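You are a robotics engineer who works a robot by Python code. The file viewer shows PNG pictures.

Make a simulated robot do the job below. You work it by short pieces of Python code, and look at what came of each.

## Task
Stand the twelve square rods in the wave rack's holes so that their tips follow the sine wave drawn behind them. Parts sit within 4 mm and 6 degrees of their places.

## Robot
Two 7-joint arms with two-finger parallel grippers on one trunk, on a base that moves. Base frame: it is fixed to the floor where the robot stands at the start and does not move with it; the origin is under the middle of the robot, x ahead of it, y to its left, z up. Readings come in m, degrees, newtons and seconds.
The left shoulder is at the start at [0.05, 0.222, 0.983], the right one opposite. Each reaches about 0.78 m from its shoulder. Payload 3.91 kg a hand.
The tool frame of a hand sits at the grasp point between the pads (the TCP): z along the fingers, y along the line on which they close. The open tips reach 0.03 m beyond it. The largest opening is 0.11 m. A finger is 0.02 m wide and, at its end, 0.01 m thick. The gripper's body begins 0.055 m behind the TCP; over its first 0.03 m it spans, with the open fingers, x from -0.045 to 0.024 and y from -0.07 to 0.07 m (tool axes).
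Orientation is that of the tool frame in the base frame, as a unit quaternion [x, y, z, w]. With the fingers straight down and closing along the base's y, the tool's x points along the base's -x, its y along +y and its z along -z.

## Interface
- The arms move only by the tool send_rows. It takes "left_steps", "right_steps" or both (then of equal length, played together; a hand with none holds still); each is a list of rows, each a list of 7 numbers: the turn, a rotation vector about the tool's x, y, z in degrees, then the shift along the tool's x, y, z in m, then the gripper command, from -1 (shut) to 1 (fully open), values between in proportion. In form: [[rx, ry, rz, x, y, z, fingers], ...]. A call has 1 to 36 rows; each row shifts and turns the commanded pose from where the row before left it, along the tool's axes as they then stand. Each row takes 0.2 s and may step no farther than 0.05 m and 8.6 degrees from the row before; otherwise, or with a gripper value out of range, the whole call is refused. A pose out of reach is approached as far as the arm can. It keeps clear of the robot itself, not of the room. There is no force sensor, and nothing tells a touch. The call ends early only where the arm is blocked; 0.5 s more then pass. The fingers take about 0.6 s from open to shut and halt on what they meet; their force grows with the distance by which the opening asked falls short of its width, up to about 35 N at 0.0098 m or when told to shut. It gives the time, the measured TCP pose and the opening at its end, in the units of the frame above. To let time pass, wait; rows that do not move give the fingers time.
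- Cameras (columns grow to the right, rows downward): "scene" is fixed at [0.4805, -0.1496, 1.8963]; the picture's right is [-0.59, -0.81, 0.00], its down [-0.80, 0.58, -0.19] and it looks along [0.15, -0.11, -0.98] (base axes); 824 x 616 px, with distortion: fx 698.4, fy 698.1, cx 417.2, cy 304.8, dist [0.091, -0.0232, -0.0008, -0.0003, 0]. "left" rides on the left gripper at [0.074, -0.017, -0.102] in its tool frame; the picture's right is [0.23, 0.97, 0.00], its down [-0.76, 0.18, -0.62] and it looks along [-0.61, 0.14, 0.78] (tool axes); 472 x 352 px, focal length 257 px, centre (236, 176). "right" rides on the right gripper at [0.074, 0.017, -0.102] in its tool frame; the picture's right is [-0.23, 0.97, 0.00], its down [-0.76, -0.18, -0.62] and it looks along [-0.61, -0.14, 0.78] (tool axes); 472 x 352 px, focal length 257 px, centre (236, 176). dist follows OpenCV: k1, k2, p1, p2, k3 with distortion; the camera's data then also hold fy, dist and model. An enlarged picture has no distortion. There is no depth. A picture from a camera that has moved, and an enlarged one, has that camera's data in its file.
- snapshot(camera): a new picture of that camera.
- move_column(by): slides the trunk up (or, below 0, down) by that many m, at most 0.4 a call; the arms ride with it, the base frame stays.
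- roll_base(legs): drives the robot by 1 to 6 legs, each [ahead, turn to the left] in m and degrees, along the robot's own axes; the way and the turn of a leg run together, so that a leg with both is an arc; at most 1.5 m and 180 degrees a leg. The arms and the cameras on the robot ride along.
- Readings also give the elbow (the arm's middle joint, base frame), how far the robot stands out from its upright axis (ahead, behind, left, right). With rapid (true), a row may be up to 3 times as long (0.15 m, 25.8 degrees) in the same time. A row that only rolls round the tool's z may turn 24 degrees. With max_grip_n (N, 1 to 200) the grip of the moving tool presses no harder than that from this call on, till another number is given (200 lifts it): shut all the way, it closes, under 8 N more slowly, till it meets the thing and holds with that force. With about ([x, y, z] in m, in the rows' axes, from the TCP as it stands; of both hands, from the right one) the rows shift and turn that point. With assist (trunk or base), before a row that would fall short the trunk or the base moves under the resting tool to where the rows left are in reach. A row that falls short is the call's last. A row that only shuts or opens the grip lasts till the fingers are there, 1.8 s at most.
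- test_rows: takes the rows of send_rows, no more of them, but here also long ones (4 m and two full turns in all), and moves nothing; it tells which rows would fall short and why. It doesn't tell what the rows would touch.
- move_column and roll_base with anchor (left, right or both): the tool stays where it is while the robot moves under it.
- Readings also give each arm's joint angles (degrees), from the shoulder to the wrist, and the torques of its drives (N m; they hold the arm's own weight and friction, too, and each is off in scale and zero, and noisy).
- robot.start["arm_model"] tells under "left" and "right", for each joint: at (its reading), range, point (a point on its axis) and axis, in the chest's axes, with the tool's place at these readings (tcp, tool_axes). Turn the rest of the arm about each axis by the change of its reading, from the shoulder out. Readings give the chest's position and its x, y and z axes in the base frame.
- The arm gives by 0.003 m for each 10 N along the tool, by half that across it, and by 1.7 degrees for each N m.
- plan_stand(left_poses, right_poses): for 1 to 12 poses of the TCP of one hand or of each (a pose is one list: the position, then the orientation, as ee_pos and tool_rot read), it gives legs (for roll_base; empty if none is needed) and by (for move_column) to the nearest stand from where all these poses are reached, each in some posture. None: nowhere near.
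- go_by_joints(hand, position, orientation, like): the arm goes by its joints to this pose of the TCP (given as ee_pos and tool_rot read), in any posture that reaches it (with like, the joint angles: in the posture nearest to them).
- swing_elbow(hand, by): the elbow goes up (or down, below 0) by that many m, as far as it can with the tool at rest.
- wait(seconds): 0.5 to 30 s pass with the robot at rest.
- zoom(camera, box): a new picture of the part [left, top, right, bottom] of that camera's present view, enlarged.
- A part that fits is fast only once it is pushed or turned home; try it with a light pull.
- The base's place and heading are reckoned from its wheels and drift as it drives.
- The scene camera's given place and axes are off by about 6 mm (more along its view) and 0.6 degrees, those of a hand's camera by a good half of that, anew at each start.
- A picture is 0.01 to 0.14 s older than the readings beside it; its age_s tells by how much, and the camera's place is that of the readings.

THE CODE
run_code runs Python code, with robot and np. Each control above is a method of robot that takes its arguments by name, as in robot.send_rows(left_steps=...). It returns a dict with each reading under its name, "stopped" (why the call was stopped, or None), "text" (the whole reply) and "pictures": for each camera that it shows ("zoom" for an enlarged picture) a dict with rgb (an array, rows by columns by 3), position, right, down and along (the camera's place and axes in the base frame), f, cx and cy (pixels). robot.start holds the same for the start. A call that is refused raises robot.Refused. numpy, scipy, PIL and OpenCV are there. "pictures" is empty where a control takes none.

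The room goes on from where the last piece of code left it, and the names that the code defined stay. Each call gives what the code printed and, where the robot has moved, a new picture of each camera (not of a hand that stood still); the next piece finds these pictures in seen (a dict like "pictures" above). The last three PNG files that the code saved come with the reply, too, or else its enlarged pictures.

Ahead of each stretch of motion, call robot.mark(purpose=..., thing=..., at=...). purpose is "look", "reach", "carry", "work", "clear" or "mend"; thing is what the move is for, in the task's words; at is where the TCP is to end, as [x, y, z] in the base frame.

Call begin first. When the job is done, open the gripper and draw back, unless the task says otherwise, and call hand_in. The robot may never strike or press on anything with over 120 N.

Request:
begin()

```text
The code runs in /workdir/runs/start0.
time: 0.0
left_ee_pos: [0.404, -0.0016, 1.1303]
left_tool_rot: [-0.001, 1.0, 0.0, 0.001]
left_width: 0.1101
left_joint angles: [133.0, 2.4, -88.8, 55.2, -53.8, 115.2, -118.4]
left_joint torques: [10.93, 3.12, 3.83, -3.17, -0.02, -0.06, 0.01]
left_elbow: [0.2696, 0.2134, 1.1861]
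right_ee_pos: [0.3398, -0.3171, 1.173]
right_tool_rot: [0.0, 1.0, 0.0, 0.0]
right_width: 0.1098
right_joint angles: [-6.8, 143.8, 34.3, 75.5, -37.5, 115.2, -161.1]
right_joint torques: [7.52, 6.92, 3.36, -3.18, 0.03, 0.02, 0.0]
right_elbow: [0.0963, -0.3879, 1.2253]
trunk travel left (down, up): [-0.225, 0.257]
robot x, y, heading: [-0.0013, 0.0012, -0.3]
stands out: [0.45, 0.293, 0.293, 0.46]
chest position: [0.0004, 0.0008, 0.9832]
chest axes: [[1.0, 0.0, 0.0], [0.0, 1.0, 0.0], [0.0, 0.0, 1.0]]
at 0 s; pictures: scene, right, left
```

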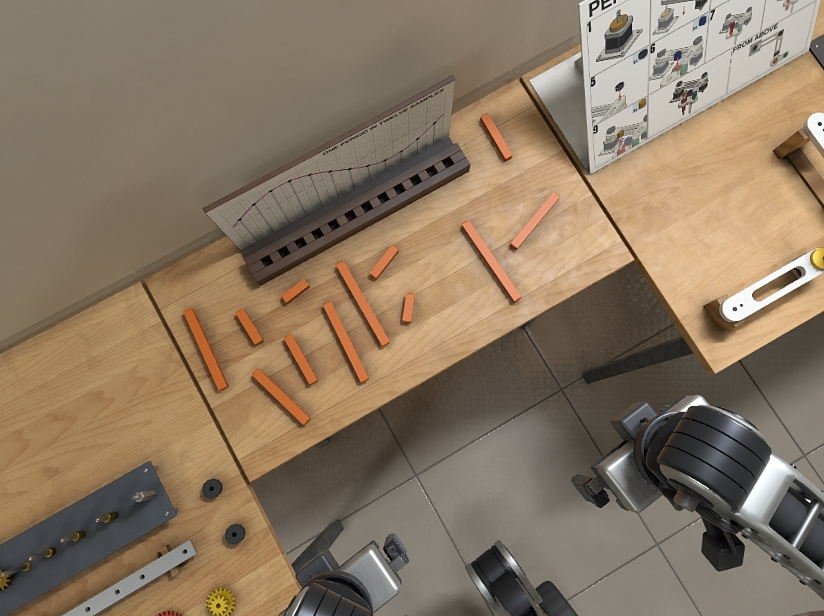

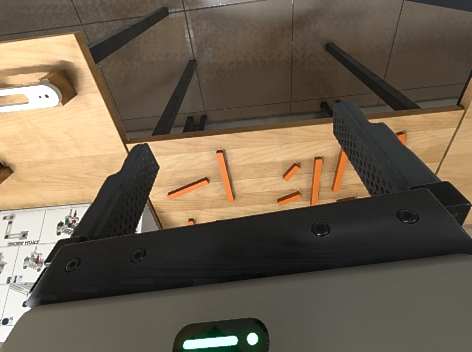

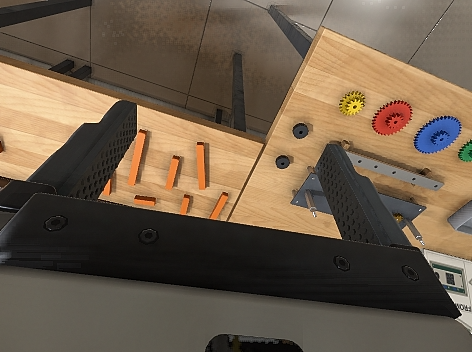

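```python
import json, cv2
from PIL import Image
print(robot.start.keys())
print(json.dumps(robot.start['arm_model']))
for k,v in robot.start['pictures'].items():
    print(k,{a:b for a,b in v.items() if a!='rgb'})
z1=robot.zoom(camera='scene',box=[190,60,490,300])
print(z1['text'])
print({a:b for a,b in z1['pictures']['zoom'].items() if a!='rgb'}, z1['pictures']['zoom']['rgb'].shape)
z2=robot.zoom(camera='scene',box=[170,230,440,440])
z3=robot.zoom(camera='scene',box=[380,100,660,320])
```

```text
dict_keys(['stopped', 'text', 'time', 'left_ee_pos', 'left_tool_rot', 'left_width', 'left_joint angles', 'left_joint torques', 'left_elbow', 'right_ee_pos', 'right_tool_rot', 'right_width', 'right_joint angles', 'right_joint torques', 'right_elbow', 'trunk travel left (down, up)', 'robot x, y, heading', 'stands out', 'chest position', 'chest axes', 'pictures', 'arm_model'])
{"left": {"at": [133.02, 2.4, -88.8, 55.17, -53.8, 115.16, -118.39], "range": [[-66.0, 170.0], [-23.0, 147.0], [-147.0, 147.0], [2.0, 144.0], [-164.0, 164.0], [-115.0, 115.0], [-172.0, 172.0]], "point": [[0.05, 0.1578, 0.0], [0.05, 0.2222, 0.0], [0.1152, 0.226, 0.0609], [0.2677, 0.2147, 0.2037], [0.3192, 0.1535, 0.2536], [0.4035, -0.0024, 0.3369], [0.4035, -0.0024, 0.2819]], "axis": [[0.0, -1.0, 0.0], [-0.6822, 0.0, 0.7311], [-0.7305, -0.0419, -0.6816], [0.6827, -0.0209, -0.7304], [-0.4306, 0.796, -0.4253], [0.8796, 0.4758, 0.0], [-0.0001, 0.0002, 1.0]], "slides": [false, false, false, false, false, false, false], "tcp": [0.4036, -0.0024, 0.1469], "tool_axes": [[-1.0, -0.0003, -0.0001], [-0.0003, 1.0, -0.0002], [0.0001, -0.0002, -1.0]]}, "right": {"at": [-6.83, 143.8, 34.34, 75.54, -37.54, 115.16, -161.09], "range": [[-66.0, 170.0], [-23.0, 147.0], [-147.0, 147.0], [2.0, 144.0], [-164.0, 164.0], [-115.0, 115.0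], [-172.0, 172.0]], "point": [[0.05, -0.1578, 0.0], [0.05, -0.2222, 0.0], [0.0586, -0.275, 0.0715], [0.0957, -0.3889, 0.2431], [0.1722, -0.3756, 0.2966], [0.3399, -0.3181, 0.3799], [0.3399, -0.3181, 0.3249]], "axis": [[0.0, -1.0, 0.0], [-0.9929, 0.0, 0.1189], [0.0959, -0.5906, 0.8012], [-0.5022, 0.6663, 0.5513], [0.8562, 0.2934, 0.4253], [-0.3241, 0.946, -0.0002], [0.0002, -0.0001, -1.0]], "slides": [false, false, false, false, false, false, false], "tcp": [0.3399, -0.3182, 0.1899], "tool_axes": [[-1.0, 0.0001, -0.0002], [0.0001, 1.0, -0.0001], [0.0002, -0.0001, -1.0]]}}
scene {'position': array([ 0.4805, -0.1496,  1.8963]), 'right': array([-0.5859, -0.8104,  0.    ]), 'down': array([-0.7964,  0.5757, -0.1853]), 'along': array([ 0.1502, -0.1086, -0.9827]), 'f': 698.4, 'cx': 417.2, 'cy': 304.8, 'fy': 698.1, 'dist': array([ 0.091 , -0.0232, -0.0008, -0.0003,  0.    ]), 'model': 'radial', 'age_s': 0.029}
right {'position': array([ 0.2663, -0.2996,  1.2746]), 'right': array([ 0.2275,  0.9738, -0.0012]), 'down': array([ 0.7621, -0.1773,  0.6228]), 'along': array([ 0.6063, -0.1425, -0.7824]), 'f': 257.4, 'cx': 236.0, 'cy': 176.0, 'age_s': 0.022}
left {'position': array([ 0.3293, -0.0197,  1.2319]), 'right': array([-2.267e-01,  9.740e-01, -5.000e-04]), 'down': array([0.7611, 0.1775, 0.6238]), 'along': array([ 0.6076,  0.1411, -0.7815]), 'f': 257.4, 'cx': 236.0, 'cy': 176.0, 'age_s': 0.038}
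2.58 times; it has an f, cx and cy of its own
{'position': array([ 0.4805, -0.1496,  1.8963]), 'right': array([-0.5859, -0.8104,  0.    ]), 'down': array([-0.7964,  0.5757, -0.1853]), 'along': array([ 0.1502, -0.1086, -0.9827]), 'f': 1805.2, 'cx': 608.8, 'cy': 625.3, 'age_s': 0.029} (613, 824, 3)
at 0 s; pictures: 002_zoom.png, 003_zoom.png, 004_zoom.png
```

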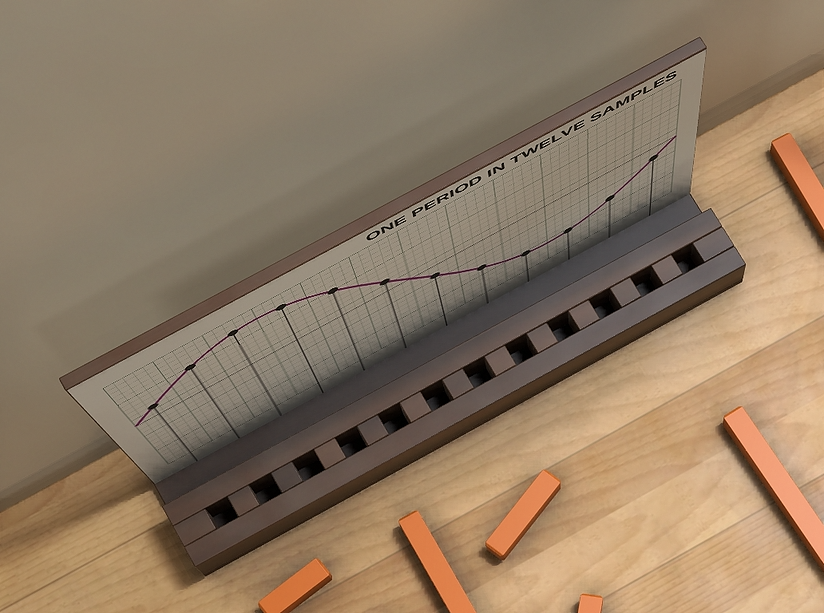

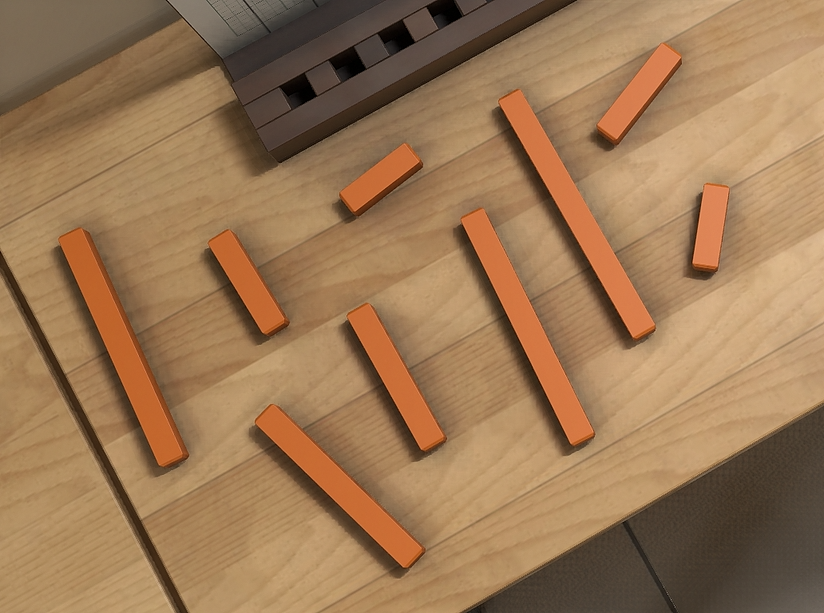

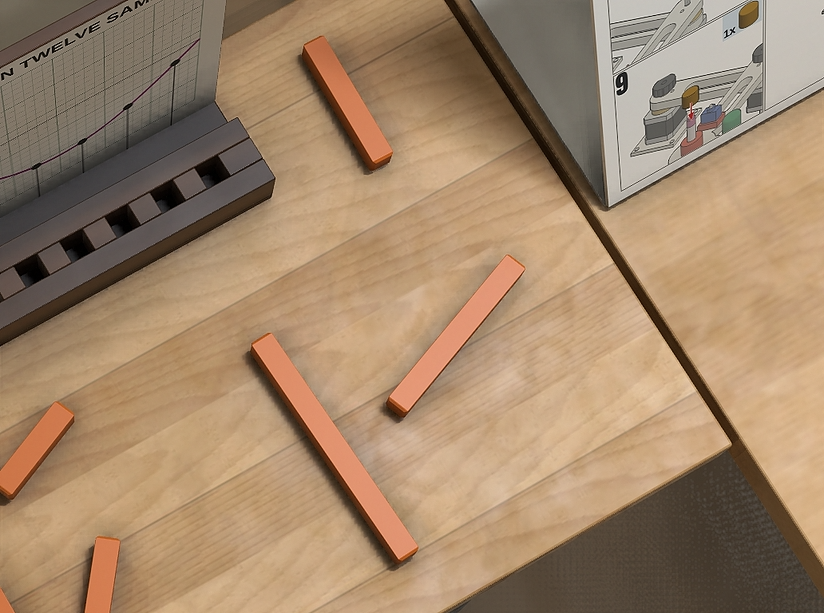

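```python
from scipy.spatial.transform import Rotation as Rot
import os
def ray(p,u,v):
    if 'dist' in p:
        K=np.array([[p['f'],0,p['cx']],[0,p.get('fy',p['f']),p['cy']],[0,0,1]])
        x,y=cv2.undistortPoints(np.array([[[u,v]]],float),K,np.array(p['dist']))[0,0]
    else:
        x,y=(u-p['cx'])/p['f'],(v-p['cy'])/p['f']
    d=np.array(p['along'])+x*np.array(p['right'])+y*np.array(p['down'])
    return np.array(p['position']),d/np.linalg.norm(d)
def onz(p,u,v,z):
    o,d=ray(p,u,v); return o+d*(z-o[2])/d[2]
def proj(p,X):
    X=np.atleast_2d(X)-p['position']
    c=np.stack([X@p['right'],X@p['down'],X@p['along']],1)
    x,y=c[:,0]/c[:,2],c[:,1]/c[:,2]
    if 'dist' in p:
        k1,k2,p1,p2,k3=p['dist']; r2=x*x+y*y; f=1+k1*r2+k2*r2*r2+k3*r2**3
        x,y=x*f+2*p1*x*y+p2*(r2+2*x*x), y*f+p1*(r2+2*y*y)+2*p2*x*y
    return np.stack([p['cx']+p['f']*x,p['cy']+p.get('fy',p['f'])*y],1)
def tri(rays):
    A=np.zeros((3,3));b=np.zeros(3)
    for o,d in rays:
        M=np.eye(3)-np.outer(d,d);A+=M;b+=M@o
    X=np.linalg.solve(A,b)
    return X,[float(np.linalg.norm(np.cross(X-o,d))) for o,d in rays]
Z1,Z2,Z3=[z['pictures']['zoom'] for z in (z1,z2,z3)]
zr=robot.zoom(camera='right',box=[120,100,360,240])['pictures']['zoom']
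zl=robot.zoom(camera='left',box=[90,100,280,240])['pictures']['zoom']
print(os.getcwd(),os.listdir('.'))
```

```text
/workdir/runs/start0 ['now.json', '.link', '.new', '.mark', '.shown', 'printed.txt', 'pics']
at 0 s; pictures: 005_zoom.png, 006_zoom.png
```

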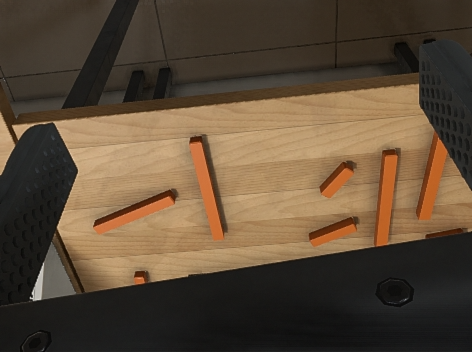

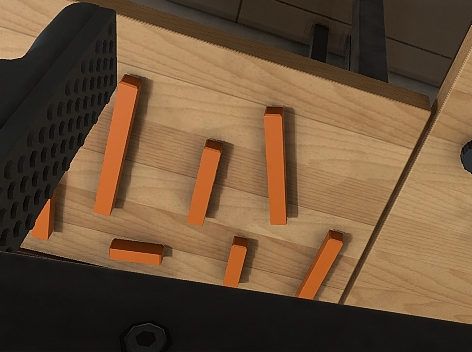

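```python
pairs=[(Z3,(406,552),zr,(195.5,143)),(Z3,(262,341),zr,(218.5,238)),(Z3,(397,406),zr,(173,200)),(Z3,(516,262),zr,(97,231)),
(Z2,(581,438),zl,(128,84)),(Z2,(473,213),zl,(103,213)),(Z2,(433,442),zl,(211,149)),(Z2,(359,308),zl,(196,223)),(Z2,(414,556),zl,(273,115)),(Z2,(264,413),zl,(278,223))]
for a,pa,b,pb in pairs:
    X,e=tri([ray(a,*pa),ray(b,*pb)]);print(X.round(4),np.round(e,4))
```

```text
[ 0.5635 -0.4066  0.7997] [0.0005 0.0005]
[ 0.712  -0.4156  0.8002] [0.0015 0.0015]
[ 0.6343 -0.4539  0.8038] [0.0008 0.0008]
[ 0.6628 -0.5637  0.8026] [0.0011 0.0011]
[ 0.5979 -0.1351  0.8112] [0.0016 0.0016]
[ 0.732  -0.1567  0.8108] [0.0007 0.0007]
[ 0.6423 -0.0703  0.8117] [0.0014 0.0014]
[ 0.7253 -0.0776  0.8107] [0.0004 0.0004]
[ 0.5994 -0.0276  0.8112] [0.0003 0.0003]
[ 0.7076 -0.0065  0.8125] [0.0014 0.0014]
at 0 s; pictures: none, as the robot has not moved
```

```python
def zm(cam,box): return robot.zoom(camera=cam,box=box)['pictures']['zoom']
ZA=zm('scene',[200,180,337,290])
ZB=zm('scene',[290,140,427,243])
ZC=zm('scene',[350,90,487,200])
```

```text
at 0 s; pictures: 007_zoom.png, 008_zoom.png, 009_zoom.png
```

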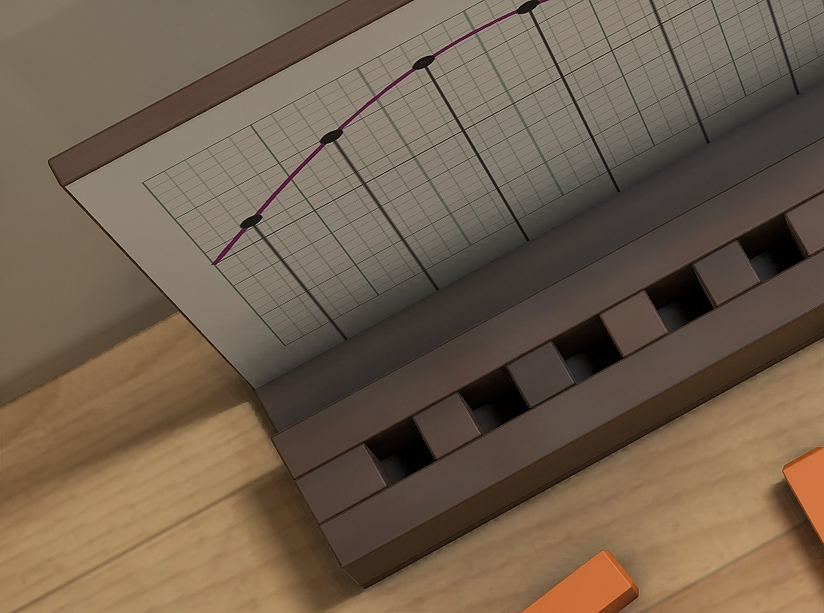

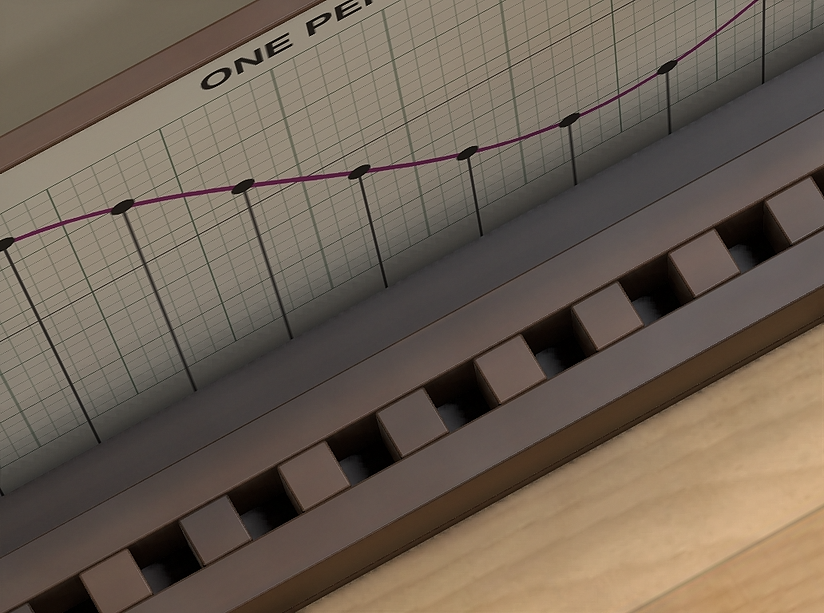

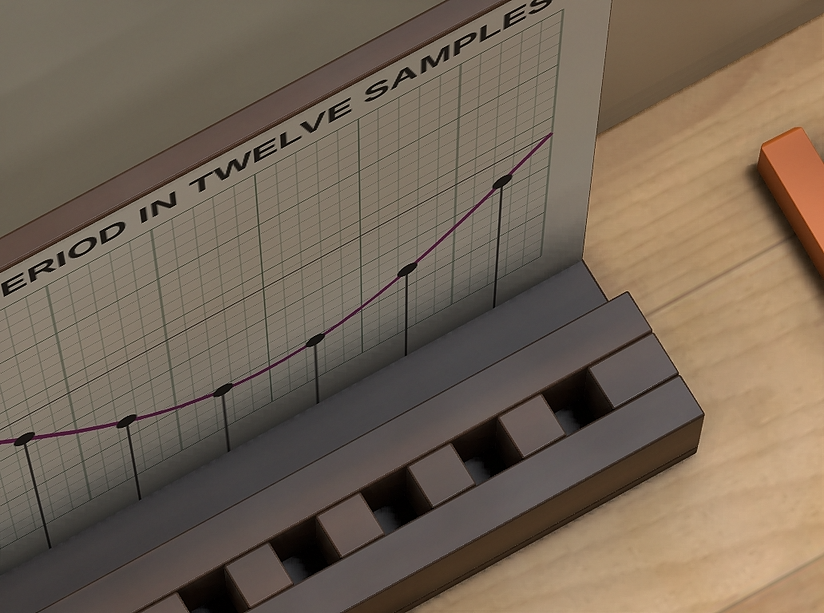

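```python
ZT=0.790
def vert(p,bot,top,z0):
    B=onz(p,*bot,z0); X,e=tri([(B,np.array([0,0,1.])),ray(p,*top)]); return B,X,e
print(vert(ZC,(696.5,452),(705,414),ZT))
print(vert(ZA,(363,587),(341,567),ZT))
for zz in (0.825,):
    for nm,p,pts in [('A',ZA,[(366,443),(413,417),(435,459),(387,485),(460,392),(507,366),(341,567),(273,437)]),('C',ZC,[(542,394),(588,368),(612,408),(565,434),(705,414),(628,292)])]:
        for q in pts: print(nm,q,onz(p,*q,zz).round(4))
# rods: top-face corners
rods={}
def rod(name,p,c):
    P=np.array([onz(p,*q,ZT+0.016) for q in c]); a=(P[0]+P[1])/2;b=(P[2]+P[3])/2
    rods[name]=(a,b); d=b-a
    print(name,'near',a.round(4),'far',b.round(4),'L %.1f w %.1f %.1f ang %.1f'%(np.linalg.norm(d)*1e3,np.linalg.norm(P[0]-P[1])*1e3,np.linalg.norm(P[2]-P[3])*1e3,np.degrees(np.arctan2(d[1],d[0]))))
rod('a',Z2,[(158,467),(183,457),(59,238),(82,228)])
rod('b',Z2,[(264,334),(286,321),(208,242),(230,230)])
rod('c',Z2,[(404,567),(424,548),(255,421),(274,404)])
rod('d',Z2,[(423,450),(445,437),(348,315),(370,303)])
rod('e',Z2,[(354,213),(340,193),(422,163),(408,143)])
rod('f',Z2,[(572,445),(595,433),(461,219),(484,208)])
rod('g',Z2,[(634,338),(656,326),(499,100),(521,89)])
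rod('h',Z2,[(597,125),(616,141),(663,43),(682,58)])
rod('i',Z2,[(692,264),(717,268),(705,183),(730,186)])
rod('j',Z3,[(395,560),(417,547),(251,346),(272,333)])
rod('k',Z3,[(388,398),(407,413),(507,255),(525,269)])
rod('l',Z3,[(370,165),(392,153),(303,47),(325,36)])
```

```text
(array([ 0.78240221, -0.47434706,  0.79      ]), array([ 0.78228938, -0.47445181,  0.81956441]), [0.00015395816525172037, 0.0001539581652517119])
(array([ 0.82375513, -0.08524976,  0.79      ]), array([ 0.82373168, -0.08512517,  0.81746128]), [0.00012677301647028328, 0.00012677301647025788])
A (366, 443) [ 0.8471 -0.111   0.825 ]
A (413, 417) [ 0.8457 -0.1259  0.825 ]
A (435, 459) [ 0.8318 -0.1242  0.825 ]
A (387, 485) [ 0.8335 -0.109   0.825 ]
A (460, 392) [ 0.844  -0.1407  0.825 ]
A (507, 366) [ 0.8425 -0.1558  0.825 ]
A (341, 567) [ 0.8213 -0.0855  0.825 ]
A (273, 437) [ 0.864  -0.0906  0.825 ]
C (542, 394) [ 0.8129 -0.4386  0.825 ]
C (588, 368) [ 0.8116 -0.454   0.825 ]
C (612, 408) [ 0.7977 -0.4524  0.825 ]
C (565, 434) [ 0.7993 -0.4368  0.825 ]
C (705, 414) [ 0.7807 -0.4729  0.825 ]
C (628, 292) [ 0.8235 -0.4771  0.825 ]
a near [0.7166 0.0503 0.806 ] far [0.8522 0.027  0.806 ] L 137.6 w 14.0 13.3 ang -9.8
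b near [ 0.7441 -0.0344  0.806 ] far [ 0.8036 -0.0374  0.806 ] L 59.6 w 13.5 13.4 ang -2.9
c near [ 0.5994 -0.0263  0.806 ] far [ 0.7093 -0.0046  0.806 ] L 112.0 w 14.2 13.3 ang 11.2
d near [ 0.6427 -0.0686  0.806 ] far [ 0.726  -0.0766  0.806 ] L 83.7 w 13.4 13.3 ang -5.5
e near [ 0.7781 -0.1037  0.806 ] far [ 0.7795 -0.1493  0.806 ] L 45.6 w 13.7 13.7 ang -88.3
f near [ 0.598  -0.1344  0.806 ] far [ 0.7334 -0.1557  0.806 ] L 137.0 w 13.7 13.8 ang -9.0
g near [ 0.6256 -0.1941  0.806 ] far [ 0.7762 -0.2101  0.806 ] L 151.4 w 13.4 13.5 ang -6.1
h near [ 0.7274 -0.2406  0.806 ] far [ 0.7442 -0.297   0.806 ] L 58.8 w 13.8 13.6 ang -73.4
i near [ 0.6361 -0.241   0.806 ] far [ 0.6684 -0.273   0.806 ] L 45.5 w 13.7 13.7 ang -44.6
j near [ 0.5623 -0.4041  0.806 ] far [ 0.7116 -0.413   0.806 ] L 149.6 w 14.7 14.5 ang -3.4
k near [ 0.6341 -0.4528  0.806 ] far [ 0.6625 -0.5613  0.806 ] L 112.1 w 13.9 13.3 ang -75.4
l near [ 0.7592 -0.536   0.806 ] far [ 0.8417 -0.5486  0.806 ] L 83.4 w 15.1 15.0 ang -8.7
at 0 s; pictures: none, as the robot has not moved
```

```python
S0=robot.start['pictures']['scene']
for nm,q in [('mid FL',(250,482)),('mid FR',(635,260)),('mid BL',(143,281)),('mid BR',(521,77)),('left edge',(300,590)),('right corner',(715,372)),('right edge',(824,310))]:
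    print(nm,onz(S0,*q,ZT).round(3))
for nm,q in [('leg',(587,378)),('legL',(338,522))]:
    print(nm,onz(S0,*q,0).round(3))
# chart plane: vertical through the bottom line of the board
for zb in (0.794,0.80,0.806):
  A=onz(ZA,257,388,zb);B=onz(ZC,583,260,zb);print(zb,A.round(4),B.round(4))
A=onz(ZA,257,388,0.796);B=onz(ZC,583,260,0.796)
t=(B-A)/np.linalg.norm(B-A);n=np.cross(t,[0,0,1])
dots=[(152,406),(190,367),(233,333),(281,307),(333,291),(385,282),(435,275),(482,267),(526,253),(568,230),(609,198),(653,158)]
for q in dots:
    o,d=ray(Z1,*q);X=o+d*((A-o)@n)/(d@n);print(X.round(4),round((X-A)@t,4))
for q in [(68,389),(706,47)]:
    o,d=ray(Z1,*q);X=o+d*((A-o)@n)/(d@n);print('top',X.round(4))
_=zm('right',[40,120,200,260]);_=zm('right',[310,80,470,220]);_=zm('scene',[540,370,824,616])
```

```text
mid FL [0.576 0.096 0.79 ]
mid FR [ 0.503 -0.601  0.79 ]
mid BL [0.938 0.061 0.79 ]
mid BR [ 0.865 -0.645  0.79 ]
left edge [0.404 0.119 0.79 ]
right corner [ 0.291 -0.586  0.79 ]
right edge [ 0.269 -0.784  0.79 ]
leg [ 0.34  -0.612  0.   ]
legL [0.427 0.142 0.   ]
0.794 [ 0.8901 -0.0932  0.794 ] [ 0.8494 -0.4818  0.794 ]
0.8 [ 0.8879 -0.0935  0.8   ] [ 0.8474 -0.48    0.8   ]
0.806 [ 0.8857 -0.0938  0.806 ] [ 0.8454 -0.4782  0.806 ]
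[ 0.8864 -0.1224  0.9102] 0.0292
[ 0.8832 -0.1526  0.9339] 0.0596
[ 0.88   -0.1826  0.9474] 0.0898
[ 0.8769 -0.2125  0.9477] 0.1198
[ 0.8738 -0.2424  0.933 ] 0.1499
[ 0.8707 -0.2722  0.9087] 0.1799
[ 0.8675 -0.3021  0.8817] 0.2099
[ 0.8644 -0.3319  0.857 ] 0.2399
[ 0.8613 -0.3617  0.8426] 0.2699
[ 0.8582 -0.3915  0.8431] 0.2998
[ 0.8551 -0.4206  0.8577] 0.3291
[ 0.8519 -0.4509  0.8811] 0.3596
top [ 0.8894 -0.0937  0.9849]
top [ 0.8488 -0.4813  0.9866]
at 0 s; pictures: 010_zoom.png, 011_zoom.png, 012_zoom.png
```

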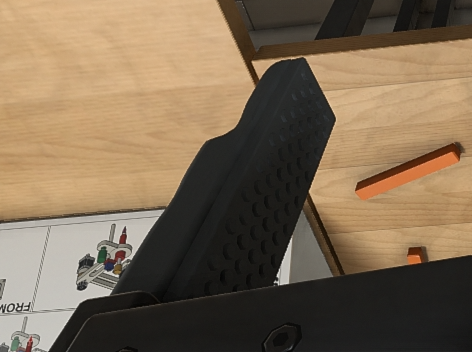

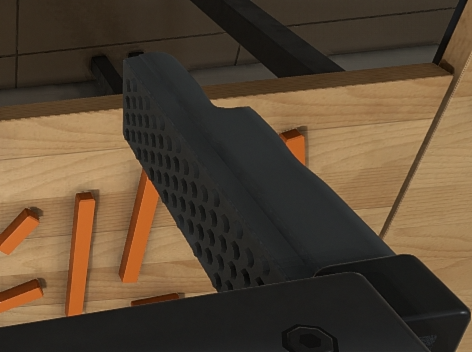

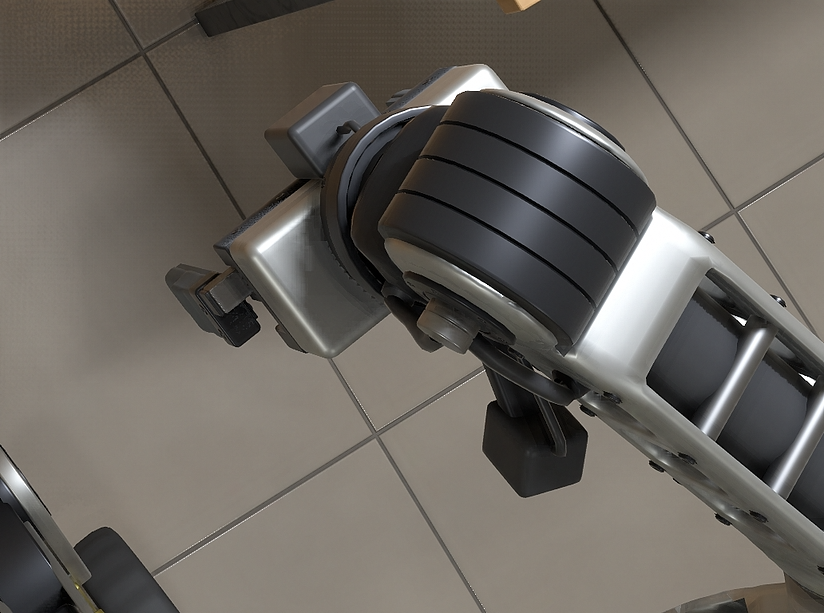

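```python
from scipy.optimize import least_squares
AM=robot.start['arm_model']['right']
Q0=np.array(AM['at']);RNG=np.array(AM['range']);PT=np.array(AM['point']);AX=np.array(AM['axis']);AX/=np.linalg.norm(AX,axis=1)[:,None]
R00=np.array(AM['tool_axes']).T;P00=np.array(AM['tcp'])
def fk(q):
    R=np.eye(3);t=np.zeros(3);pts=[]
    for i in range(7):
        pts.append(R@PT[i]+t)
        Ri=Rot.from_rotvec(AX[i]*np.radians(q[i]-Q0[i])).as_matrix()
        t=t+R@(PT[i]-Ri@PT[i]);R=R@Ri
    return R@P00+t,R@R00,pts
def ik(p,R,q0,chest,w=0.002,qref=None):
    qref=q0 if qref is None else qref
    def f(q):
        P,Rr,_=fk(q)
        return np.r_[(P+chest-p)*1000,Rot.from_matrix(Rr@R.T).as_rotvec()*300,w*(q-qref)]
    r=least_squares(f,np.clip(q0,RNG[:,0]+.5,RNG[:,1]-.5),bounds=(RNG[:,0],RNG[:,1]),max_nfev=60)
    return r.x,np.linalg.norm(r.fun[:6])
Zv=np.array([0,0,1.])
TH=np.radians(55);AL=np.pi/2-TH
def Rpick(psi):
    fw=np.array([np.cos(np.radians(psi)),np.sin(np.radians(psi)),0]);u=-fw
    z=-np.sin(AL)*u-np.cos(AL)*Zv;x=np.cos(AL)*u-np.sin(AL)*Zv
    return np.stack([x,np.cross(z,x),z],1)
def Rins(psi):
    n=np.array([np.cos(np.radians(psi)),np.sin(np.radians(psi)),0])
    z=np.sin(TH)*n-np.cos(TH)*Zv;x=np.cos(TH)*n+np.sin(TH)*Zv
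    return np.stack([x,np.cross(z,x),z],1)
H1=np.array([0.8415,-0.1173,0.8185]);tt=np.array([-0.104,-0.9946,0])
holes=[H1+0.03*i*tt for i in range(12)]
def pickpose(nm,flip=False,d=None):
    a,b=rods[nm]
    if flip:a,b=b,a
    L=np.linalg.norm(b-a);fw=(b-a)/L
    d=max(L/2,0.035) if d is None else d
    R=Rpick(np.degrees(np.arctan2(fw[1],fw[0])))
    tip=b-d*fw;tip[2]=ZT+0.0075
    return tip-0.03*R[:,2],R
def inspose(i,d):
    R=Rins(-6);tip=holes[i].copy();tip[2]=0.795+d
    return tip-0.03*R[:,2],R
# finger profile in tool frame from right camera zoom
pr=robot.start['pictures']['right'];Rt=Rot.from_quat(robot.start['right_tool_rot']).as_matrix();Pt=np.array(robot.start['right_ee_pos'])
zf=zm('right',[310,80,470,220])
for q in [(123,57),(145,52),(170,56),(196,85),(214,107),(249,107),(283,143),(305,170),(350,212),(393,255),(222,290),(260,285)]:
    o,d=ray(zf,*q);o=Rt.T@(o-Pt);d=Rt.T@d
    print(q,((o+d*(0.01-o[0])/d[0])*1000).round(1))
poses=[pickpose(n,fl) for n,fl in [('a',0),('c',0),('j',0),('l',0),('k',0),('e',1),('i',0)]]+[inspose(i,d) for i,d in [(0,.06),(2,.11),(11,.05),(8,.035)]]
r=robot.plan_stand(right_poses=[list(p)+list(Rot.from_matrix(R).as_quat()) for p,R in poses]);print(r['text'])
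```

```text
(123, 57) [10.  54.3 26.7]
(145, 52) [10.  58.8 26.9]
(170, 56) [10.  62.4 22.9]
(196, 85) [10.  62.5  9.5]
(214, 107) [10.  62.3  0.8]
(249, 107) [10.  67.1 -1.4]
(283, 143) [ 10.   67.  -13.5]
(305, 170) [ 10.   66.5 -21.1]
(350, 212) [ 10.   67.  -31.7]
(393, 255) [ 10.   67.1 -40.7]
(222, 290) [ 10.   46.7 -42. ]
(260, 285) [ 10.   51.1 -42.2]
legs: [[0.0, -26.6], [0.1677, 0.0], [0.0, 56.6]]
by: 0.0
at 0 s; pictures: scene, 013_zoom.png
```

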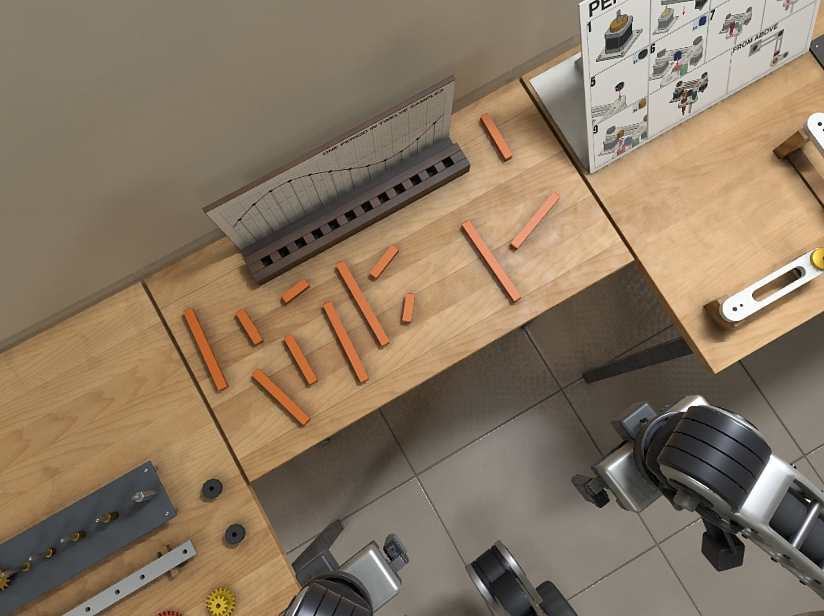

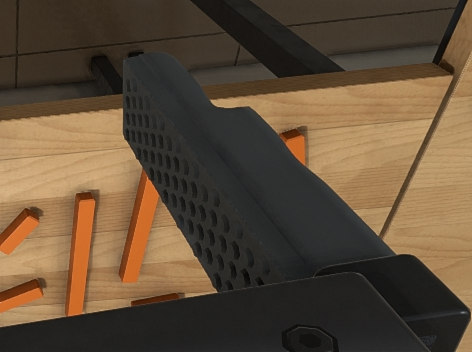

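```python
pl=robot.start['pictures']['left']
print('left table corner',onz(pl,322,28,ZT).round(3),'legs',onz(pl,237,54,0).round(3),onz(pl,272,8,0).round(3),onz(pl,219,112,0).round(3))
print('right legs',[onz(pr,*q,0).round(3) for q in [(165,10),(191,63),(329,46),(190,118),(325,105)]],onz(pr,78,33,ZT).round(3))
def tochest(p,R,st):
    bx,by,h,dz=st;Rb=Rot.from_euler('z',h,degrees=True).as_matrix()
    return Rb.T@(p-np.array([bx,by,0.9832+dz])),Rb.T@R
def margin(q): return np.minimum(q-RNG[:,0],RNG[:,1]-q)
def ikc(p,R,q0,w=0.01,qref=None):
    return ik(p,R,q0,np.zeros(3),w,qref)
MID=RNG.mean(1)
import time
t0=time.time()
names=[('a',0),('b',0),('c',0),('j',0),('l',0),('k',0),('k',1),('e',0),('e',1),('h',0),('h',1),('i',0)]
for st in [(0.15,-0.075,30,0.0),(0.15,-0.075,30,0.1),(0.12,-0.04,35,0.05)]:
    print(st)
    for lab,(p,R) in [(n,pickpose(*n)) for n in names]+[(i,inspose(i,d)) for i,d in [(0,.06),(2,.11),(11,.05),(8,.035)]]:
        p,R=tochest(p,R,st)
        q,e=ikc(p,R,np.array([20,70,0,70,0,40,-100. if isinstance(lab,tuple) else 60]))
        print(lab,q.round(0),round(e,1))
print(time.time()-t0)
```

```text
left table corner [0.366 0.122 0.79 ] legs [0.611 0.05  0.   ] [0.411 0.148 0.   ] [0.899 0.023 0.   ]
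right legs [array([ 0.322, -0.619,  0.   ]), array([ 0.546, -0.583,  0.   ]), array([0.619, 0.048, 0.   ]), array([ 0.811, -0.682,  0.   ]), array([0.9  , 0.025, 0.   ])] [ 0.285 -0.575  0.79 ]
(0.15, -0.075, 30, 0.0)
('a', 0) [ -66.  147.   57.   93. -107.   70.  -78.] 39.2
('b', 0) [ -53.  147.   37.  102. -103.   58.  -78.] 0.0
('c', 0) [  65.   45.  -63.  126. -136.  105.  -97.] 0.0
('j', 0) [  42.  138.  -73.  135. -114.   29. -119.] 0.0
('l', 0) [  15.  118.  -55.   83.  -58.   26. -172.] 0.0
('k', 0) [  3. 135. -46. 116. -96.  54. -56.] 0.0
('k', 1) [-18. 117. -58.  54.   7.  92.  31.] 0.0
('e', 0) [-66. 147.  49.  73. -81.  97. -32.] 41.4
('e', 1) [ 46.  58. -21.  78.  91. -92. -54.] 0.0
('h', 0) [-40. 147.   8. 100. -75.  70. -43.] 0.0
('h', 1) [-36. 102.  21.  74. 140. -80. -95.] 0.0
('i', 0) [ -24.  136.    8.  135. -101.   71.  -39.] 0.0
0 [ -43.  143.   22.  106. -126.   56.  115.] 0.0
2 [ -28.  132.   16.  111. -123.   56.  102.] 0.0
11 [  45.  117.  -65.  109. -133.   29.   71.] 0.0
8 [  23.  110.  -43.  115. -144.   43.   89.] 0.0
(0.15, -0.075, 30, 0.1)
('a', 0) [  67.   27.  -73.   79. -146.   90.  -92.] 0.1
('b', 0) [  56.   43.  -64.   98. -148.   89. -100.] 0.0
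('c', 0) [  48.   45.  -65.  121. -153.   96.  -98.] 0.0
('j', 0) [ -29.  139.  -57.  131.  -38.  -37. -172.] 0.0
('l', 0) [   0.  109.  -53.   79.  -59.   13. -171.] 0.0
('k', 0) [  -2.  116.  -47.  112. -115.   58.  -43.] 0.0
('k', 1) [-28. 103. -42.  49.  -1.  84.  31.] 0.0
('e', 0) [-66. 147.  36.  81. -78.  79. -27.] 75.9
('e', 1) [ 34.  53. -19.  74.  86. -83. -63.] 0.0
('h', 0) [-57. 147.  10.  97. -83.  61. -33.] 0.0
('h', 1) [ 18.  64.  -4.  69.  97. -96. -90.] 0.0
('i', 0) [ -51.  132.   15.  130. -119.   72.  -25.] 0.0
0 [ -61.  142.   26.  102. -141.   58.  127.] 0.0
2 [ -47.  127.   22.  111. -142.   58.  115.] 0.0
11 [-17. 123. -45. 105. -22. -29. -15.] 0.0
8 [-40. 134. -26. 110.  -7. -40. -13.] 0.0
(0.12, -0.04, 35, 0.05)
('a', 0) [ -66.  147.   41.   88. -106.   61.  -75.] 4.4
('b', 0) [ -49.  146.   16.  103. -109.   42.  -70.] 0.0
('c', 0) [ -48.  136.   26.  128. -127.   56.  -64.] 0.0
('j', 0) [  49.  135.  -90.  124. -121.   22. -122.] 0.0
('l', 0) [  87.  108. -100.   69.  -90.   43. -172.] 9.2
('k', 0) [ -3. 129. -58. 106. -99.  42. -55.] 0.0
('k', 1) [ 32.  84. -43.   8. -61. 113.  34.] 1.4
('e', 0) [-66. 147.  30.  68. -72.  85. -38.] 21.4
('e', 1) [ 32.  61.  -8.  70.  90. -91. -66.] 0.0
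('h', 0) [-43. 147.  -9.  97. -73.  54. -45.] 0.0
('h', 1) [ 15.  76.  -2.  60. 106. -99. -96.] 0.0
('i', 0) [ -13.  108.   -9.  132. -121.   84.  -48.] 0.0
0 [ -46.  126.   19.  105. -139.   56.  113.] 0.0
2 [ -24.  113.   10.  110. -136.   58.   95.] 0.0
11 [  59.  116.  -86.   97. -136.   20.   68.] 0.0
8 [  39.  109.  -69.  106. -154.   32.   93.] 0.0
4.084195613861084
at 0 s; pictures: none, as the robot has not moved
```

```python
SH=PT[1].copy()
_,_,pts0=fk(Q0);print(np.linalg.norm(pts0[3]-SH),np.linalg.norm(pts0[5]-pts0[3]),np.linalg.norm(pts0[5]-SH),np.linalg.norm(P00-pts0[5]))
def iksw(p,R,phi,q0):
    W=p-0.19*R[:,2];ax=(W-SH)/np.linalg.norm(W-SH)
    out=np.cross(ax,Zv);out/=np.linalg.norm(out);up=np.cross(out,ax)
    e=np.cos(np.radians(phi))*out+np.sin(np.radians(phi))*up
    def f(q):
        P,Rr,pts=fk(q);v=pts[3]-SH;v=v-ax*(v@ax);v/=np.linalg.norm(v)
        return np.r_[(P-p)*1000,Rot.from_matrix(Rr@R.T).as_rotvec()*300,(v-e)*30]
    r=least_squares(f,q0,max_nfev=40)
    q=(r.x+180)%360-180
    return q,np.linalg.norm(r.fun)
for st in [(0.15,-0.075,30,0.1),(0.17,-0.08,15,0.1)]:
  for phi in (-30,10):
    print(st,phi)
    for lab,(p,R) in [(n,pickpose(*n)) for n in names]+[(i,inspose(i,d)) for i,d in [(0,.06),(2,.11),(11,.05),(8,.035)]]:
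        p,R=tochest(p,R,st)
        q,e=iksw(p,R,phi,np.array([30,60,-40,90,-130,50,-100. if isinstance(lab,tuple) else 80]))
        print(lab,q.round(0),round(e,1),round(margin(q).min()))
```

```text
0.2982867580031001 0.28872221944284093 0.48740417519754586 0.19000002631578766
(0.15, -0.075, 30, 0.1) -30
('a', 0) [  59.   24.  -60.   79. -156.   94.  -99.] 0.0 8
('b', 0) [  47.   39.  -51.   98. -155.   93. -107.] 0.0 9
('c', 0) [  40.   41.  -55.  121. -157.   99. -104.] 0.0 7
('j', 0) [ 133.  148. -125.  131. -136.   74. -158.] 0.0 -1
('l', 0) [ -26.   58.   46.   79. -125.   64. -173.] 0.0 -1
('k', 0) [ 150.  131. -140.  112. -158.  107.  -90.] 0.0 6
('k', 1) [ 161.  114. -135.   49.   87. -113. -123.] 0.0 2
('e', 0) [  65.   23.  -57.   51. -147.  118.  -48.] 0.0 -3
('e', 1) [ 35.  55. -23.  74. -91.  81. 118.] 0.0 34
('h', 0) [  35.   50.  -33.   97. -152.  122.  -62.] 0.0 -7
('h', 1) [ 18.  62.  -1.  69. -86.  98.  90.] 0.0 17
('i', 0) [   9.   54.  -19.  130. -158.  120.  -75.] 0.0 -5
0 [  38.   47.  -40.  102. -173.   84.   69.] 0.0 -9
2 [  32.   55.  -25.  111. -165.   86.   62.] 0.0 -1
11 [ 149.  130. -136.  105. -145.   52.   28.] 0.0 11
8 [ -20.   52.   25.  110. -160.   58.   44.] 0.0 4
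(0.15, -0.075, 30, 0.1) 10
('a', 0) [  86.   28. -104.   79. -127.   78.  -80.] 0.0 37
('b', 0) [  86.   45. -105.   98. -132.   75.  -82.] 0.0 32
('c', 0) [  88.   46. -110.  121. -138.   80.  -75.] 0.0 23
('j', 0) [  92.  129. -116.  131. -136.   48. -128.] 0.0 13
('l', 0) [ -76.   74.   61.   79. -102.   40. -160.] 0.0 -10
('k', 0) [  96.  108. -115.  112. -132.   87.  -63.] 0.0 28
('k', 1) [ 122.  101. -135.   49.  122.  -97. -127.] 0.0 12
('e', 0) [  83.   26. -101.   51. -107.  104.  -37.] 0.0 11
('e', 1) [ 79.  68. -95.  74. -56.  58. 110.] 0.0 52
('h', 0) [  84.   62. -102.   97. -117.  100.  -40.] 0.0 15
('h', 1) [-118.  100.  103.   69.  -53.   76.   82.] 0.0 -52
('i', 0) [ -95.  107.   71.  130. -131.   98.  -44.] 0.0 -29
0 [  86.   57. -105.  102. -153.   74.  100.] 0.0 11
2 [  99.   69. -111.  111. -148.   72.   93.] 0.0 16
11 [  98.  110. -117.  105. -151.   34.   68.] 0.0 13
8 [ -64.   80.   43.  110. -161.   47.   84.] 0.0 2
(0.17, -0.08, 15, 0.1) -30
('a', 0) [  65.    2.  -68.   61. -156.   87. -103.] 0.0 8
('b', 0) [  58.   19.  -65.   85. -155.   89. -108.] 0.0 9
('c', 0) [  53.   24.  -69.  111. -156.   96. -106.] 0.0 8
('j', 0) [ -29.   48.   29.  130. -142.   76. -148.] 0.0 14
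('l', 0) [  11.   61.    4.   78. -129.   64. -167.] 0.0 5
('k', 0) [   2.   56.    1.  109. -157.  110.  -85.] 0.0 5
('k', 1) [ 23.  65.  -2.  52. -91. 110.  64.] 0.0 5
('e', 0) [  77.  -12.  -47.    8. -167.  101.  -59.] 1.2 -3
('e', 1) [ 57.  38. -48.  64. -91.  79. 116.] 0.0 36
('h', 0) [  54.   33.  -54.   86. -152.  120.  -62.] 0.0 -5
('h', 1) [-131.  131.  144.   63.  -87.   95.   91.] 0.0 -65
('i', 0) [  38.   43.  -52.  121. -157.  120.  -73.] 0.0 -5
0 [  55.   29.  -59.   91. -172.   81.   70.] 0.0 -8
2 [  54.   39.  -51.  101. -166.   84.   64.] 0.0 -2
11 [  -0.   57.    7.  103. -150.   54.   35.] 0.0 14
8 [  14.   54.  -15.  105. -163.   61.   49.] 0.0 1
(0.17, -0.08, 15, 0.1) 10
('a', 0) [  85.    3. -104.   61. -124.   74.  -87.] 0.0 26
('b', 0) [  86.   22. -105.   85. -129.   72.  -87.] 0.0 35
('c', 0) [  88.   24. -108.  110. -135.   77.  -79.] 0.0 29
('j', 0) [ -84.   76.   61.  130. -139.   52. -117.] 0.0 -18
('l', 0) [  57.   83.  -73.   78. -107.   41. -152.] 0.0 20
('k', 0) [-109.   96.   90.  109. -129.   90.  -58.] 0.0 -43
('k', 1) [ 57.  79. -71.  52. -56.  93.  59.] 0.0 22
('e', 0) [  79.  -11.  -82.    8. -131.  100.  -57.] 1.2 6
('e', 1) [  83.   44. -100.   64.  -54.   59.  109.] 0.0 47
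('h', 0) [  86.   38. -104.   86. -116.  100.  -42.] 0.0 15
('h', 1) [-99. 122.  83.  63. -52.  76.  84.] 0.0 -33
('i', 0) [  88.   49. -110.  121. -127.   98.  -44.] 0.0 17
0 [  87.   33. -105.   91. -151.   72.   98.] 0.0 13
2 [  94.   46. -105.  101. -147.   72.   93.] 0.0 17
11 [  47.   86.  -66.  103. -153.   38.   73.] 0.0 11
8 [  74.   74.  -96.  105. -160.   50.   86.] 0.0 4
at 0 s; pictures: none, as the robot has not moved
```

```python
zb=zm('scene',[250,400,700,616])
im=zb['rgb'].copy()
for z,col in [(0.0,(255,0,0)),(0.3,(0,255,0))]:
    c=np.array([[0.293*np.cos(a),0.293*np.sin(a),z] for a in np.linspace(-np.pi,np.pi,120)])
    for u,v in proj(zb,c): cv2.circle(im,(int(u),int(v)),1,col,-1)
for X in [robot.start['left_elbow'],robot.start['left_ee_pos'],[0.05,0.222,0.983],[0.05,-0.222,0.983],[0,0,0.98]]:
    u,v=proj(zb,np.array(X))[0];print(X,u,v);cv2.circle(im,(int(u),int(v)),4,(255,255,0),-1)
Image.fromarray(im).save('b.png')
```

```text
[0.2696, 0.2134, 1.1861] -44.60608733147484 1094.0330742029987
[0.404, -0.0016, 1.1303] 173.5618104398449 558.2204783578703
[0.05, 0.222, 0.983] 227.7300155757274 1229.6678332110698
[0.05, -0.222, 0.983] 786.1389219204987 768.2415595096214
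[0, 0, 0.98] 563.026546975738 1061.80899840751
at 0 s; pictures: b.png
```

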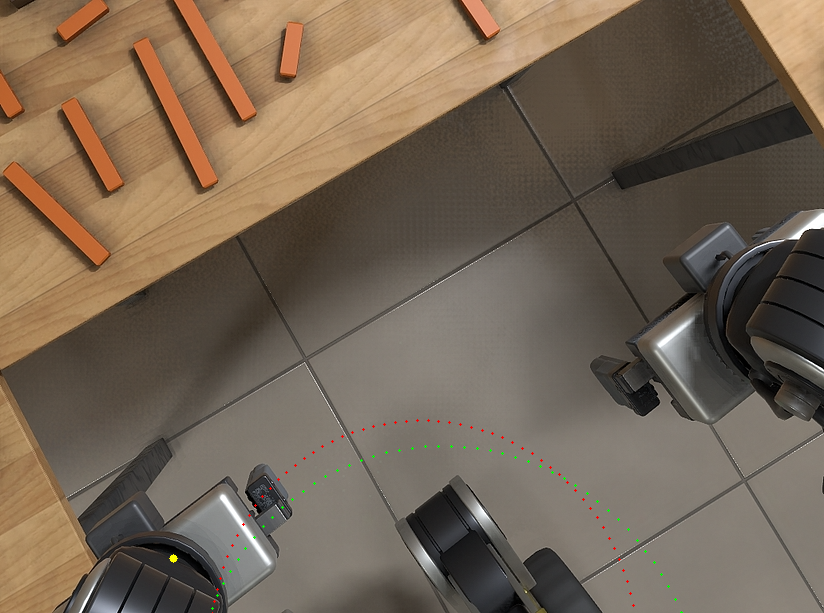

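```python
def best(p,R,st,ins):
    p,R=tochest(p,R,st);out=[]
    q=np.array([70,45,-80,90,-130,60,80. if ins else -90])
    for phi in (0,15,30,45):
        q,e=iksw(p,R,phi,q)
        if e<0.5: out.append((min(margin(q).min(),abs(q[5])-5),phi,q.round(0)))
    return max(out,key=lambda a:a[0]) if out else (-99,0,None)
for st in [(0.15,-0.09,18,0.0),(0.15,-0.09,18,0.08),(0.15,-0.06,12,0.0),(0.17,-0.06,8,0.0)]:
    print(st)
    for lab,(p,R) in [(n,pickpose(*n)) for n in names]+[(i,inspose(i,d)) for i,d in [(0,.06),(2,.11),(11,.05),(8,.035)]]:
        m,phi,q=best(p,R,st,not isinstance(lab,tuple) or lab[1]);print('  ',lab,round(m),phi,q)
```

```text
(0.15, -0.09, 18, 0.0)
   ('a', 0) 30 0 [  89.    7.  -90.   61. -125.   85.  -96.]
   ('b', 0) 40 15 [ 100.   24. -106.   86. -115.   75.  -92.]
   ('c', 0) 32 15 [ 103.   28. -106.  112. -118.   78.  -84.]
   ('j', 0) 11 0 [  92.  108.  -93.  133. -118.   66. -128.]
   ('l', 0) 15 0 [  78.   87.  -78.   80. -104.   57. -157.]
   ('k', 0) 11 0 [  74.   88.  -75.  111. -123.  104.  -68.]
   ('k', 1) 11 0 [ 84.  85. -84.  55. -58. 104.  68.]
   ('e', 0) -99 0 None
   ('e', 1) 44 0 [ 89.  47. -90.  64. -60.  71. 118.]
   ('h', 0) 19 30 [ 114.   35. -128.   86.  -93.   94.  -44.]
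   ('h', 1) 31 15 [ 104.   60. -116.   64.  -42.   81.   87.]
   ('i', 0) 15 15 [ 110.   52. -115.  123. -110.  100.  -48.]
   0 28 15 [ 103.   36. -108.   91. -136.   73.   92.]
   2 33 15 [ 113.   46. -112.   98. -131.   72.   86.]
   11 30 0 [ -31.   89.   29.  105. -134.   49.   55.]
   8 21 0 [  77.   79.  -81.  108. -143.   59.   69.]
(0.15, -0.09, 18, 0.08)
   ('a', 0) 29 0 [  82.    6.  -94.   58. -130.   78.  -93.]
   ('b', 0) 38 15 [  92.   23. -109.   83. -123.   70.  -87.]
   ('c', 0) 34 15 [  94.   26. -111.  109. -130.   74.  -78.]
   ('j', 0) 14 0 [ 115.  109. -129.  130. -135.   60. -125.]
   ('l', 0) 20 15 [ 101.   85. -119.   78. -102.   40. -152.]
   ('k', 0) 31 30 [ -35.  108.    7.  109. -116.   78.  -51.]
   ('k', 1) 22 15 [ 77.  82. -94.  52. -50.  93.  59.]
   ('e', 0) -99 0 None
   ('e', 1) 50 0 [ 78.  46. -86.  61. -63.  65. 113.]
   ('h', 0) 20 30 [ 103.   34. -127.   84.  -99.   88.  -40.]
   ('h', 1) 39 15 [  88.   59. -106.   61.  -46.   76.   83.]
   ('i', 0) 20 15 [  97.   50. -116.  120. -122.   95.  -43.]
   0 21 30 [ 104.   30. -126.   89. -139.   63.  108.]
   2 23 15 [ 102.   46. -112.   99. -141.   69.   93.]
   11 14 15 [ -49.   94.   29.  102. -150.   37.   77.]
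   8 8 15 [  95.   75. -116.  105. -156.   49.   89.]
(0.15, -0.06, 12, 0.0)
   ('a', 0) 26 0 [  89.    3.  -90.   59. -125.   83.  -99.]
   ('b', 0) 42 15 [ 100.   21. -105.   84. -115.   73.  -96.]
   ('c', 0) 33 15 [ 103.   26. -105.  111. -118.   76.  -88.]
   ('j', 0) 17 0 [  93.  101.  -94.  127. -116.   64. -132.]
   ('l', 0) 10 15 [ 121.   74. -132.   71.  -88.   47. -162.]
   ('k', 0) 13 0 [  87.   81.  -87.  105. -124.  102.  -72.]
   ('k', 1) 10 15 [ 102.   70. -116.   38.  -47.  105.   57.]
   ('e', 0) -99 0 None
   ('e', 1) 40 0 [ 89.  39. -90.  55. -58.  75. 112.]
   ('h', 0) 22 30 [ 111.   31. -125.   81.  -95.   92.  -49.]
   ('h', 1) 28 15 [  99.   50. -111.   52.  -42.   87.   82.]
   ('i', 0) 18 15 [ 109.   49. -113.  120. -112.   97.  -54.]
   0 28 15 [ 102.   32. -107.   88. -136.   69.   88.]
   2 34 15 [ 111.   42. -110.   94. -130.   68.   82.]
   11 34 0 [  81.   83.  -83.   98. -130.   46.   50.]
   8 23 0 [  82.   72.  -85.  102. -141.   55.   65.]
(0.17, -0.06, 8, 0.0)
   ('a', 0) 21 0 [  89.   -2.  -90.   60. -125.   83.  -99.]
   ('b', 0) 39 15 [ 100.   16. -105.   84. -115.   74.  -95.]
   ('c', 0) 33 15 [ 102.   21. -104.  111. -118.   76.  -87.]
   ('j', 0) 15 30 [   6.  116.  -22.  129. -113.   40. -116.]
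   ('l', 0) 12 15 [ 117.   72. -128.   73.  -90.   47. -160.]
   ('k', 0) 13 0 [  88.   77.  -88.  106. -123.  102.  -71.]
   ('k', 1) 12 15 [ 103.   68. -116.   44.  -47.  103.   59.]
   ('e', 0) -99 0 None
   ('e', 1) 41 0 [ 89.  35. -90.  58. -59.  74. 114.]
   ('h', 0) 22 30 [ 111.   27. -124.   83.  -94.   93.  -48.]
   ('h', 1) 30 15 [  99.   47. -110.   55.  -42.   85.   84.]
   ('i', 0) 19 30 [ 122.   38. -128.  121. -104.   85.  -48.]
   0 28 15 [ 101.   27. -106.   89. -136.   70.   89.]
   2 34 15 [ 109.   37. -108.   95. -130.   69.   83.]
   11 33 0 [  84.   79.  -85.  100. -131.   47.   51.]
   8 24 15 [ 112.   65. -123.  104. -140.   49.   78.]
at 0 s; pictures: none, as the robot has not moved
```

```python
robot.mark(purpose='reach',thing='square rods and wave rack',at=[0.56,-0.31,1.173])
r=robot.roll_base(legs=[[0.03,-25],[0.12,0],[0.03,37]])
print(r['text'])
```

```text
time: 4.4
left_ee_pos: [0.5642, 0.0162, 1.1297]
left_tool_rot: [-0.097, 0.995, 0.0, -0.001]
left_width: 0.1101
left_joint angles: [132.9, 2.4, -88.8, 55.0, -53.9, 115.2, -118.5]
left_joint torques: [11.41, 2.34, 3.78, -3.33, 0.0, 0.09, -0.02]
left_elbow: [0.387, 0.2011, 1.1887]
right_ee_pos: [0.5633, -0.3064, 1.1727]
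right_tool_rot: [-0.098, 0.995, 0.0, 0.001]
right_width: 0.1098
right_joint angles: [-6.8, 143.8, 34.4, 75.7, -37.5, 115.1, -161.0]
right_joint torques: [7.94, 6.67, 3.35, -3.18, 0.05, -0.02, 0.01]
right_elbow: [0.3375, -0.4225, 1.2241]
trunk travel left (down, up): [-0.225, 0.257]
robot x, y, heading: [0.1688, -0.0604, 11.2]
stands out: [0.45, 0.293, 0.293, 0.46]
chest position: [0.1682, -0.0592, 0.9827]
chest axes: [[0.9809, 0.1944, 0.0], [-0.1944, 0.9809, -0.0002], [0.0, 0.0002, 1.0]]
at 4 s; pictures: scene, right, left
```

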